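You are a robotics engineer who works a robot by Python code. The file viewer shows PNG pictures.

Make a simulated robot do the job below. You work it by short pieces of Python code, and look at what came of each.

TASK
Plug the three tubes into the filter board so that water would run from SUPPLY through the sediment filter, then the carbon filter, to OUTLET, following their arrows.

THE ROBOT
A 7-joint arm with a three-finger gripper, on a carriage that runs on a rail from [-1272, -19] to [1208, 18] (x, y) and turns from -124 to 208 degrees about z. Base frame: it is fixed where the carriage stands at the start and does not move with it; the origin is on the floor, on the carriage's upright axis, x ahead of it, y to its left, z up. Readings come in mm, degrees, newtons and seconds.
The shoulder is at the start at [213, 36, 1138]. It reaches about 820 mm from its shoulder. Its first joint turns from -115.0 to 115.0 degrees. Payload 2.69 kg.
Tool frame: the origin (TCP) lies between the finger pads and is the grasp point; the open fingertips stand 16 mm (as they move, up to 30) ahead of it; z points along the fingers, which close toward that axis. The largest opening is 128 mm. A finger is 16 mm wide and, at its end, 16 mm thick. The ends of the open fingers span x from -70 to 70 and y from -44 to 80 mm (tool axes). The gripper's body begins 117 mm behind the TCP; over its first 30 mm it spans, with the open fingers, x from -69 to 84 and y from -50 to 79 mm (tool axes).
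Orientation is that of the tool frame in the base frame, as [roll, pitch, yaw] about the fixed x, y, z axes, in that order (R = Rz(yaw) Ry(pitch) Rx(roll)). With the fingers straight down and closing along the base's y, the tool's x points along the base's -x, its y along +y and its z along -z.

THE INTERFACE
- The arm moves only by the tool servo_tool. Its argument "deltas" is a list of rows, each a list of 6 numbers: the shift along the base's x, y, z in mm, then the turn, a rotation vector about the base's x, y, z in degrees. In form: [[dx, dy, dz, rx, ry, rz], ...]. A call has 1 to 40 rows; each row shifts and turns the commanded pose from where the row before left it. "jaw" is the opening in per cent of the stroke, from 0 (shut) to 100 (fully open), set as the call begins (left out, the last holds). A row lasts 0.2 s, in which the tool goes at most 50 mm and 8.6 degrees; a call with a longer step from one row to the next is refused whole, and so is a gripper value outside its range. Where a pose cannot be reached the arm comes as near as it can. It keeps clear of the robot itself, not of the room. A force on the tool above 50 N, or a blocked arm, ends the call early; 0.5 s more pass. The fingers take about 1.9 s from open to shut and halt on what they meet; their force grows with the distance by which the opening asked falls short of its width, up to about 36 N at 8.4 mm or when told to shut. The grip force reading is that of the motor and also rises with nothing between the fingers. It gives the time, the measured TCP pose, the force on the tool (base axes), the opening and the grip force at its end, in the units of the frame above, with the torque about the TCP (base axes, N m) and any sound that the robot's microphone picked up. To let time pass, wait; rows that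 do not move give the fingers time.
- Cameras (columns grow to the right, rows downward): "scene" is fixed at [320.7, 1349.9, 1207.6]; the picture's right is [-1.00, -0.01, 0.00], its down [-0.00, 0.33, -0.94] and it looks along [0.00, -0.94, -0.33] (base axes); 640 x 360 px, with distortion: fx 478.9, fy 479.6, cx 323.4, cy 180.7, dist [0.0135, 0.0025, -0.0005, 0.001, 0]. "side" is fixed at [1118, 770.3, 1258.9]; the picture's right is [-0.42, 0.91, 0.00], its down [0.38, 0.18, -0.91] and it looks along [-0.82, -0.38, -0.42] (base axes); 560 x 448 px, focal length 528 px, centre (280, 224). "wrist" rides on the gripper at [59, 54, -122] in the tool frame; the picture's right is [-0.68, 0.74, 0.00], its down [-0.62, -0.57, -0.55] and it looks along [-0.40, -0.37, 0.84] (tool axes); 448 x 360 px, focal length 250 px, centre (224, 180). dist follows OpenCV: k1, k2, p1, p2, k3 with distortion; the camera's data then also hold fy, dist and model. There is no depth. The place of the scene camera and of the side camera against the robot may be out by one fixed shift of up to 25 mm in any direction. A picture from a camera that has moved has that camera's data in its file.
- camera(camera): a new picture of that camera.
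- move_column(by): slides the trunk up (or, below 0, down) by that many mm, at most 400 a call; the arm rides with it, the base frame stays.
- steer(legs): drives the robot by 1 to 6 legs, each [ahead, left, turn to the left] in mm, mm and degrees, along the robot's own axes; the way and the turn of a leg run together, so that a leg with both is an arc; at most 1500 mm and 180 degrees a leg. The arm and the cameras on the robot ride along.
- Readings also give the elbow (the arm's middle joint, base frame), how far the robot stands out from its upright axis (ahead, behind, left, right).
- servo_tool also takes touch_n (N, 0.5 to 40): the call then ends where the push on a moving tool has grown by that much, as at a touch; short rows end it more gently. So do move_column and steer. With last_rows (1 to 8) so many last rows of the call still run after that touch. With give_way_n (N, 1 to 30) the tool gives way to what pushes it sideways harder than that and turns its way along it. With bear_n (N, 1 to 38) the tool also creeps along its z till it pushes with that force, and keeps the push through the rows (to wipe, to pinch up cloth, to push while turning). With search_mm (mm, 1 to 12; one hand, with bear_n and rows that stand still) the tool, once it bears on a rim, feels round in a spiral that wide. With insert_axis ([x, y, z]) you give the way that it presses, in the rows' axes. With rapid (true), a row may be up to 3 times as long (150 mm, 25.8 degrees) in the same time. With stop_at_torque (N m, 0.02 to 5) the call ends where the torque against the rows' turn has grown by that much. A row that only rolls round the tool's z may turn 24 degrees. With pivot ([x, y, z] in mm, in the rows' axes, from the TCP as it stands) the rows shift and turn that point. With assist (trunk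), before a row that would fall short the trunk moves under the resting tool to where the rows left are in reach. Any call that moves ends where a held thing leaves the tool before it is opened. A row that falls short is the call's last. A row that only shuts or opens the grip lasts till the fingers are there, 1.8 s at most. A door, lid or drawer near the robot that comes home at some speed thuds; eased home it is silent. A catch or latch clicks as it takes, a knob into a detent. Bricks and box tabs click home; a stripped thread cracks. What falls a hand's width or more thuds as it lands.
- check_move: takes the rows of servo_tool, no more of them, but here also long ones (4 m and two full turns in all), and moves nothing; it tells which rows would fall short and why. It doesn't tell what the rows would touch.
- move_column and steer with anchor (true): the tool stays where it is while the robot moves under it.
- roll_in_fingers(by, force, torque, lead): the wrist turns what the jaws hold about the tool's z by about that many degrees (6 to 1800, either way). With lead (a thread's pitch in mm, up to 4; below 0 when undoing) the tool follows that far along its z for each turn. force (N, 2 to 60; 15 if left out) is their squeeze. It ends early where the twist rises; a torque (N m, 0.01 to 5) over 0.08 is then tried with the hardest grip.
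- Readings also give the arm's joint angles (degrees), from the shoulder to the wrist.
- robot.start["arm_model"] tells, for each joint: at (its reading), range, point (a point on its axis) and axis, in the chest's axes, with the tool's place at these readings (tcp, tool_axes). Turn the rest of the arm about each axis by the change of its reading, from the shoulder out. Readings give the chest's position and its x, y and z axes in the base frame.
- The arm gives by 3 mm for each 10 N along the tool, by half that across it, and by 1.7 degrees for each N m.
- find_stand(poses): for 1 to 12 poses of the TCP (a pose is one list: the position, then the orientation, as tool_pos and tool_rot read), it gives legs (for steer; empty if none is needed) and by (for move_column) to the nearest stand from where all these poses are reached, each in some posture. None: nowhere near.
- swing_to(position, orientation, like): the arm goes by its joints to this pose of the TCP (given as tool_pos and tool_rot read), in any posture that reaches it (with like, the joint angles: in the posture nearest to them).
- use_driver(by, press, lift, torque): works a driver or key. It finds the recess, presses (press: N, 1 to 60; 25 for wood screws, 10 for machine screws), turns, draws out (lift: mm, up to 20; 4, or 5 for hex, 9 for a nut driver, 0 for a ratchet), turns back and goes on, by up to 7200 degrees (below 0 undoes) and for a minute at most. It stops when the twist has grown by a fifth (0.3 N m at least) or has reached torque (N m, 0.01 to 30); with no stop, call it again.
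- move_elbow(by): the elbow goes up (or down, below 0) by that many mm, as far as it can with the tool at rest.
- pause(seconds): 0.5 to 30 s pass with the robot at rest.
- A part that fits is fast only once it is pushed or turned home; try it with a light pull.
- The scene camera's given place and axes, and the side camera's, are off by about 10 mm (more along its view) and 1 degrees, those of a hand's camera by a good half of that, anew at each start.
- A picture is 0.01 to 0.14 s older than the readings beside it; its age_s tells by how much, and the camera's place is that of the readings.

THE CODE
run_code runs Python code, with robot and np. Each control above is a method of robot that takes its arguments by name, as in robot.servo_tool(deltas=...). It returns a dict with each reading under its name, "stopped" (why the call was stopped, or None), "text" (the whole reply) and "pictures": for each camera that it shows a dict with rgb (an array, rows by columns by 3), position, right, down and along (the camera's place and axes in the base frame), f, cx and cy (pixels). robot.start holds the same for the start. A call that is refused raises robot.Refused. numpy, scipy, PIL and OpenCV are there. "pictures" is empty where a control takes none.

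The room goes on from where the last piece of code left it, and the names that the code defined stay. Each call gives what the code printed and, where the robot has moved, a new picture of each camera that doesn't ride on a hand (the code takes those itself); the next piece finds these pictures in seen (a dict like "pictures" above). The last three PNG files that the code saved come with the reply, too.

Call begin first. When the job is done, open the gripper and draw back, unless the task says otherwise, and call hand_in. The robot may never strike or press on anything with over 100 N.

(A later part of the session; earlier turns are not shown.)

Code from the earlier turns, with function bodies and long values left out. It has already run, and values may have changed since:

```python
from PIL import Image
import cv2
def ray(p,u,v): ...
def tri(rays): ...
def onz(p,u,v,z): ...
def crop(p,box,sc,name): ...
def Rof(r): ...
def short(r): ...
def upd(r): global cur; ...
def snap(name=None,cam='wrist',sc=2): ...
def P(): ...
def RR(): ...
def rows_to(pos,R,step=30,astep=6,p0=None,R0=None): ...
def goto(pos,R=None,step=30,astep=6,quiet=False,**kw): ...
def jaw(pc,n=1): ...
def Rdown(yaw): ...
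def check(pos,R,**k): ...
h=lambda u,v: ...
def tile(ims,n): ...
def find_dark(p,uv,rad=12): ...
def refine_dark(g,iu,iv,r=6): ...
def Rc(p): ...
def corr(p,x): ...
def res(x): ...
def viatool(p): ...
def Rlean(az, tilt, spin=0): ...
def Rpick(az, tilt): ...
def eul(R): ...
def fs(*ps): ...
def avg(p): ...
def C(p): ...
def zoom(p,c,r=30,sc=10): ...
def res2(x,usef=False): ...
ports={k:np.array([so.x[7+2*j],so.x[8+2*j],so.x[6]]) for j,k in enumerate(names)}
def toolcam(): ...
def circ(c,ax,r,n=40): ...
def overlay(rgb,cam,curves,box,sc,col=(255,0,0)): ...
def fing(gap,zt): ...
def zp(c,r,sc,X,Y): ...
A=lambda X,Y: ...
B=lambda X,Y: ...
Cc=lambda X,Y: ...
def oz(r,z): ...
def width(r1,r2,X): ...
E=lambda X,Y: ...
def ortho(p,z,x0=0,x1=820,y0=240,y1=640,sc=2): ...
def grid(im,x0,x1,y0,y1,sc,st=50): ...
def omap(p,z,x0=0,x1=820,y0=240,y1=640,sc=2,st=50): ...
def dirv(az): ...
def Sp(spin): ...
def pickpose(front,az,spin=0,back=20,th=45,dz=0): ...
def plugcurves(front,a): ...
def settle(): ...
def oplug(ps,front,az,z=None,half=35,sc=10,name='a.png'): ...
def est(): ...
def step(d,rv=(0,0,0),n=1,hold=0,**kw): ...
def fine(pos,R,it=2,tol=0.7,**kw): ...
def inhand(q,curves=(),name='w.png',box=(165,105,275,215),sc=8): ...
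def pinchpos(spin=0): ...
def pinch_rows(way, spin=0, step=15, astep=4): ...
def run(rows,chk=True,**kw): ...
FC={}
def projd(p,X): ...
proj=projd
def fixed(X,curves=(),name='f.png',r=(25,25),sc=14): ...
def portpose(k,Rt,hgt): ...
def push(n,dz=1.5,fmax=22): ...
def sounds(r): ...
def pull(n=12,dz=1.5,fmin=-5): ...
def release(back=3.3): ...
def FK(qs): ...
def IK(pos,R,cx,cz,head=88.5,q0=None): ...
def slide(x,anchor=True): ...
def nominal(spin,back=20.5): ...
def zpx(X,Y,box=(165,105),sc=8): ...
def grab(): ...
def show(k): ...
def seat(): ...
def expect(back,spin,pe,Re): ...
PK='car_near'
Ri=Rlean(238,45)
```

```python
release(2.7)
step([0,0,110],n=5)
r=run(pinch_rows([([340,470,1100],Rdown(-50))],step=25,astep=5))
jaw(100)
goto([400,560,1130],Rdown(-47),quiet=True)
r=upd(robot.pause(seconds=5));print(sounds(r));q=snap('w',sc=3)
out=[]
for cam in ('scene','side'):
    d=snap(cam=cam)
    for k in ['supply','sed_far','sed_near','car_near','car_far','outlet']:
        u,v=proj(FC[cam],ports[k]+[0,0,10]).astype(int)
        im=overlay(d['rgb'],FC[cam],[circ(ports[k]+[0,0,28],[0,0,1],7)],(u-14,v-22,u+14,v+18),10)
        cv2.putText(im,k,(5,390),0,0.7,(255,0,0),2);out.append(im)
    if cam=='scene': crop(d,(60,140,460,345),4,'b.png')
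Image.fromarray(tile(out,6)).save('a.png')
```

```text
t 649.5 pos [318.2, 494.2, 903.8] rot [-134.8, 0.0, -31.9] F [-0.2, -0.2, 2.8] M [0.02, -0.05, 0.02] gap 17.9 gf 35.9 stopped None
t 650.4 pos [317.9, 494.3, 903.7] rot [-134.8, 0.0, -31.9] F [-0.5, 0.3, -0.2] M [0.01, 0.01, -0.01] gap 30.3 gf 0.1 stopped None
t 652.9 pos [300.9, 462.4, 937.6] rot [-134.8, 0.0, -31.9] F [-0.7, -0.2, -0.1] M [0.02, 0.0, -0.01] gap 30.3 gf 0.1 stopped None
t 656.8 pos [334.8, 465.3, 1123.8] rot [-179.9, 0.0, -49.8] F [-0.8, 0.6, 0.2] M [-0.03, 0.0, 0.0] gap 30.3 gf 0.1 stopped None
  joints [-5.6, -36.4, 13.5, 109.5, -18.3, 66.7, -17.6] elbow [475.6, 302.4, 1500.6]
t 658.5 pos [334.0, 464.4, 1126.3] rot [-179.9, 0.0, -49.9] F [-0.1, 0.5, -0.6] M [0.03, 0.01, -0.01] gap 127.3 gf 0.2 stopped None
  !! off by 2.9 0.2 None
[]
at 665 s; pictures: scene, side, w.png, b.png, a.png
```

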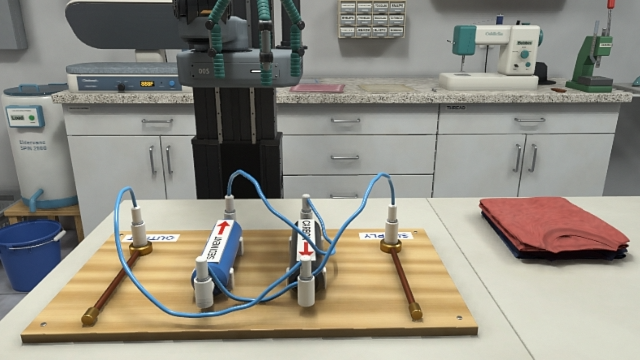

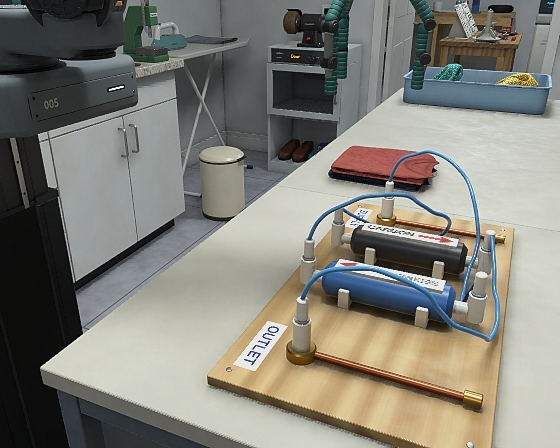

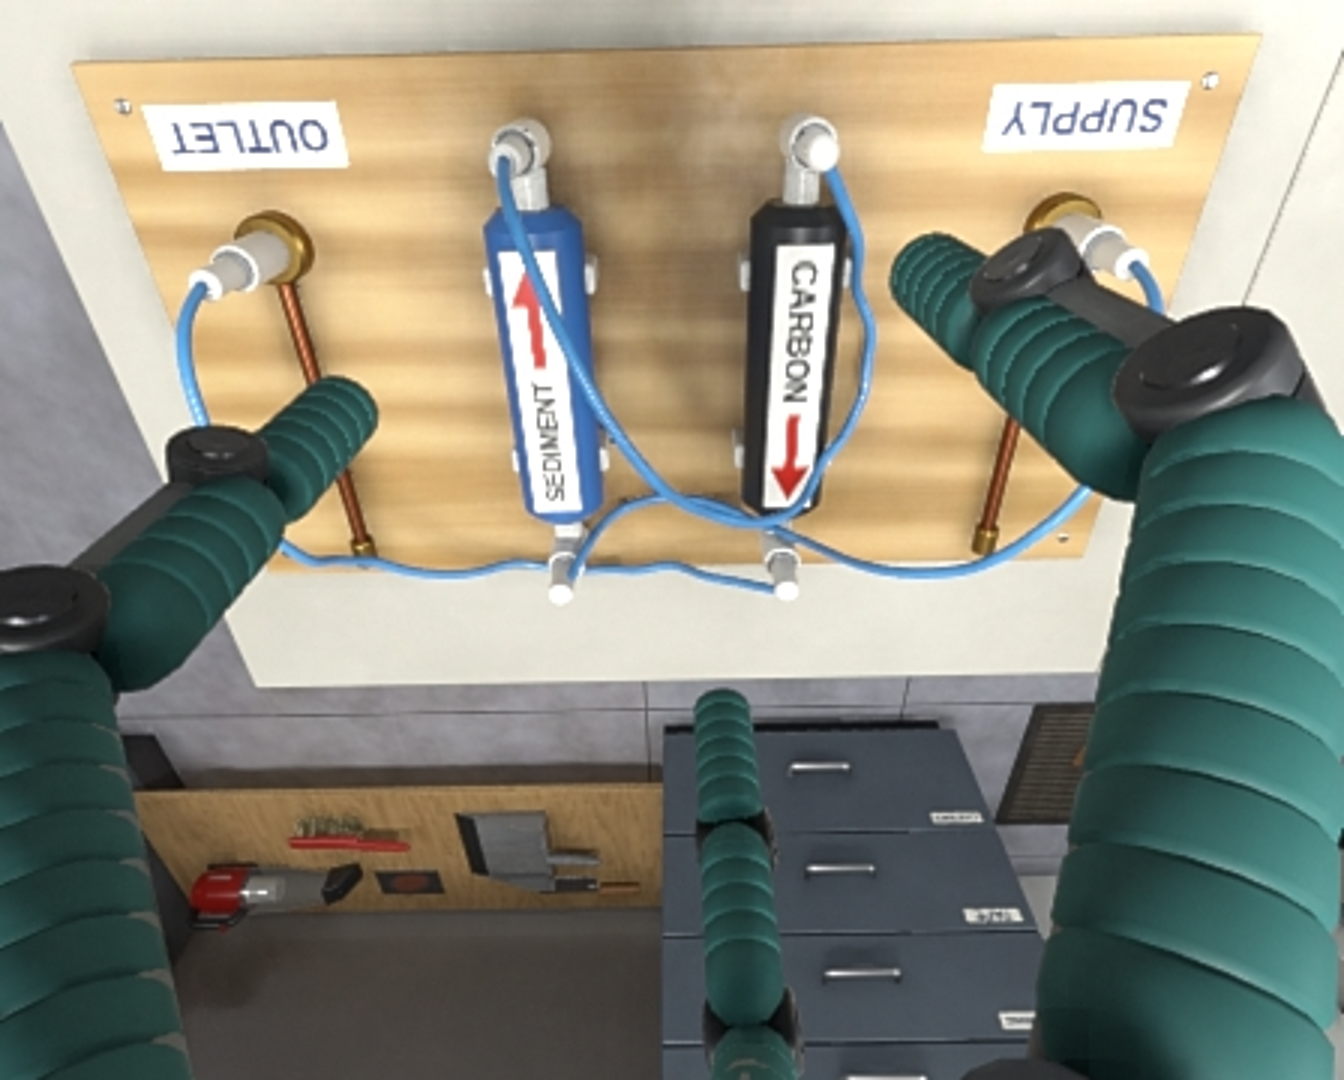

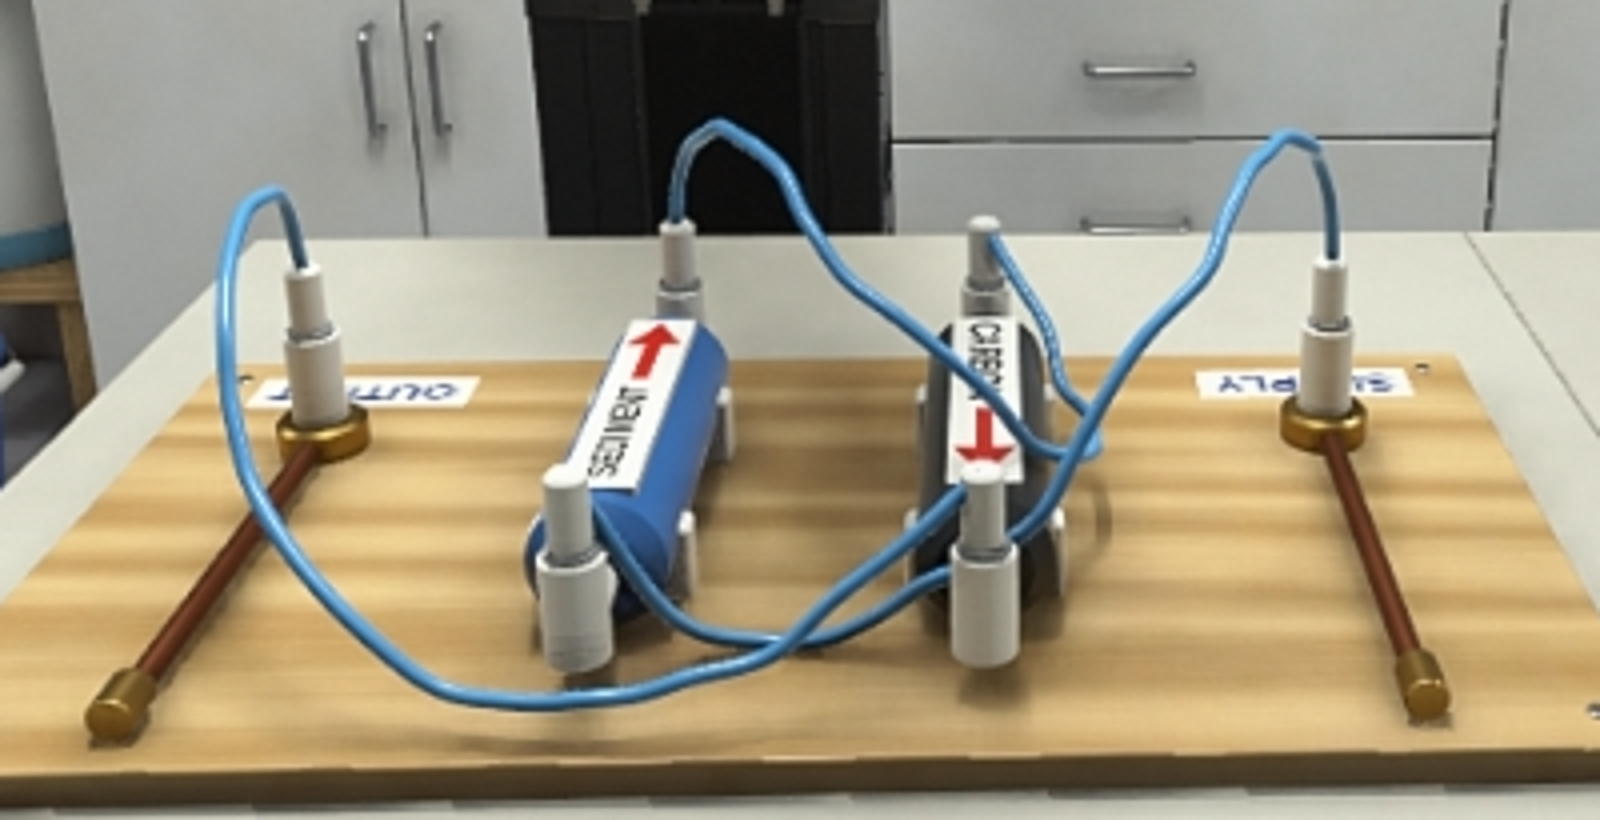

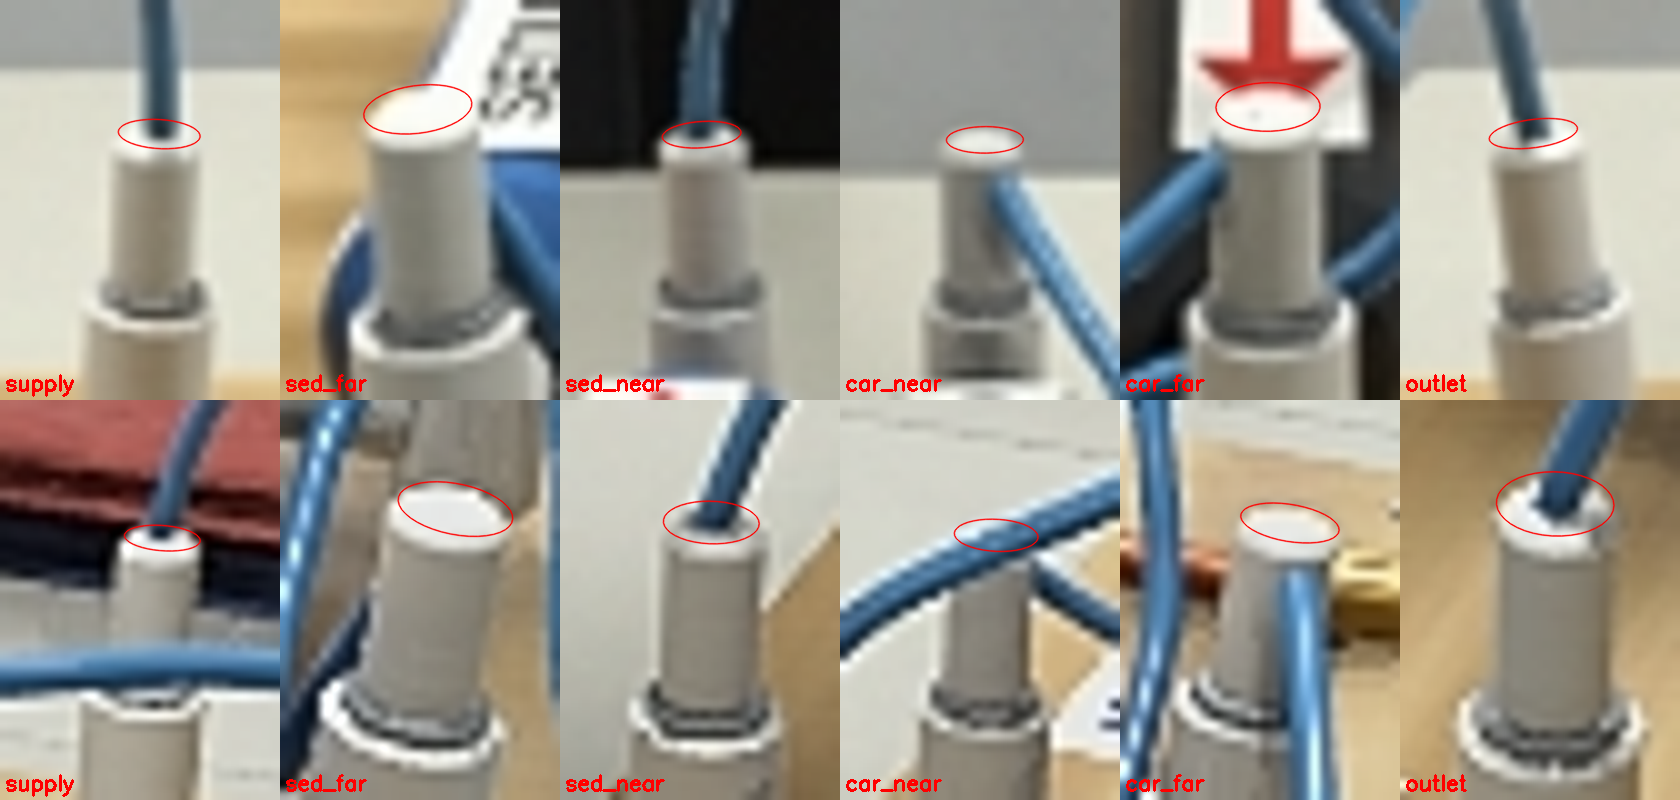

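```python
r=goto([300,380,1140],Rdown(-70));r=upd(robot.pause(seconds=2));print(sounds(r),r['finger_gap'])
```

```text
t 666.7 pos [301.4, 378.9, 1139.8] rot [-179.9, -0.1, -69.6] F [-0.4, 0.9, -0.1] M [-0.04, 0.02, -0.05] gap 127.3 gf 0.0 stopped None
[] 127.3
at 669 s; pictures: scene, side
```

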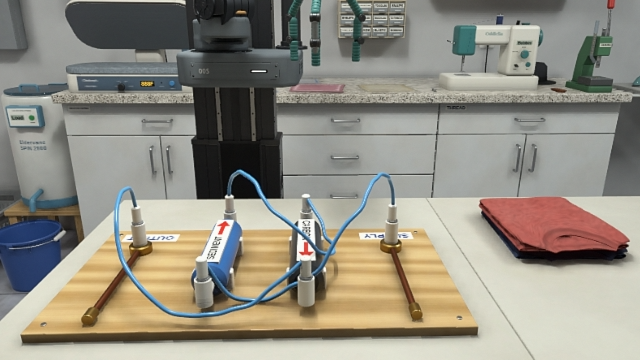

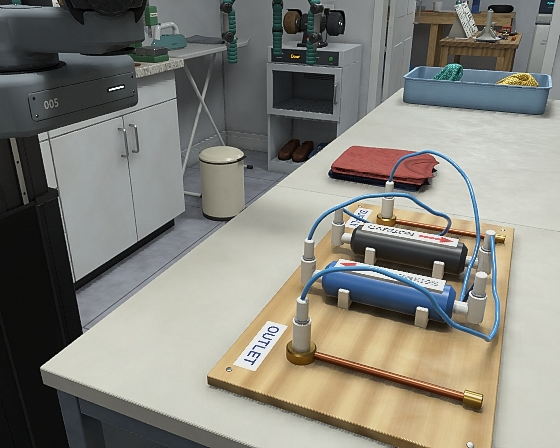

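Request:
hand_in()

```text
Handed in.
```

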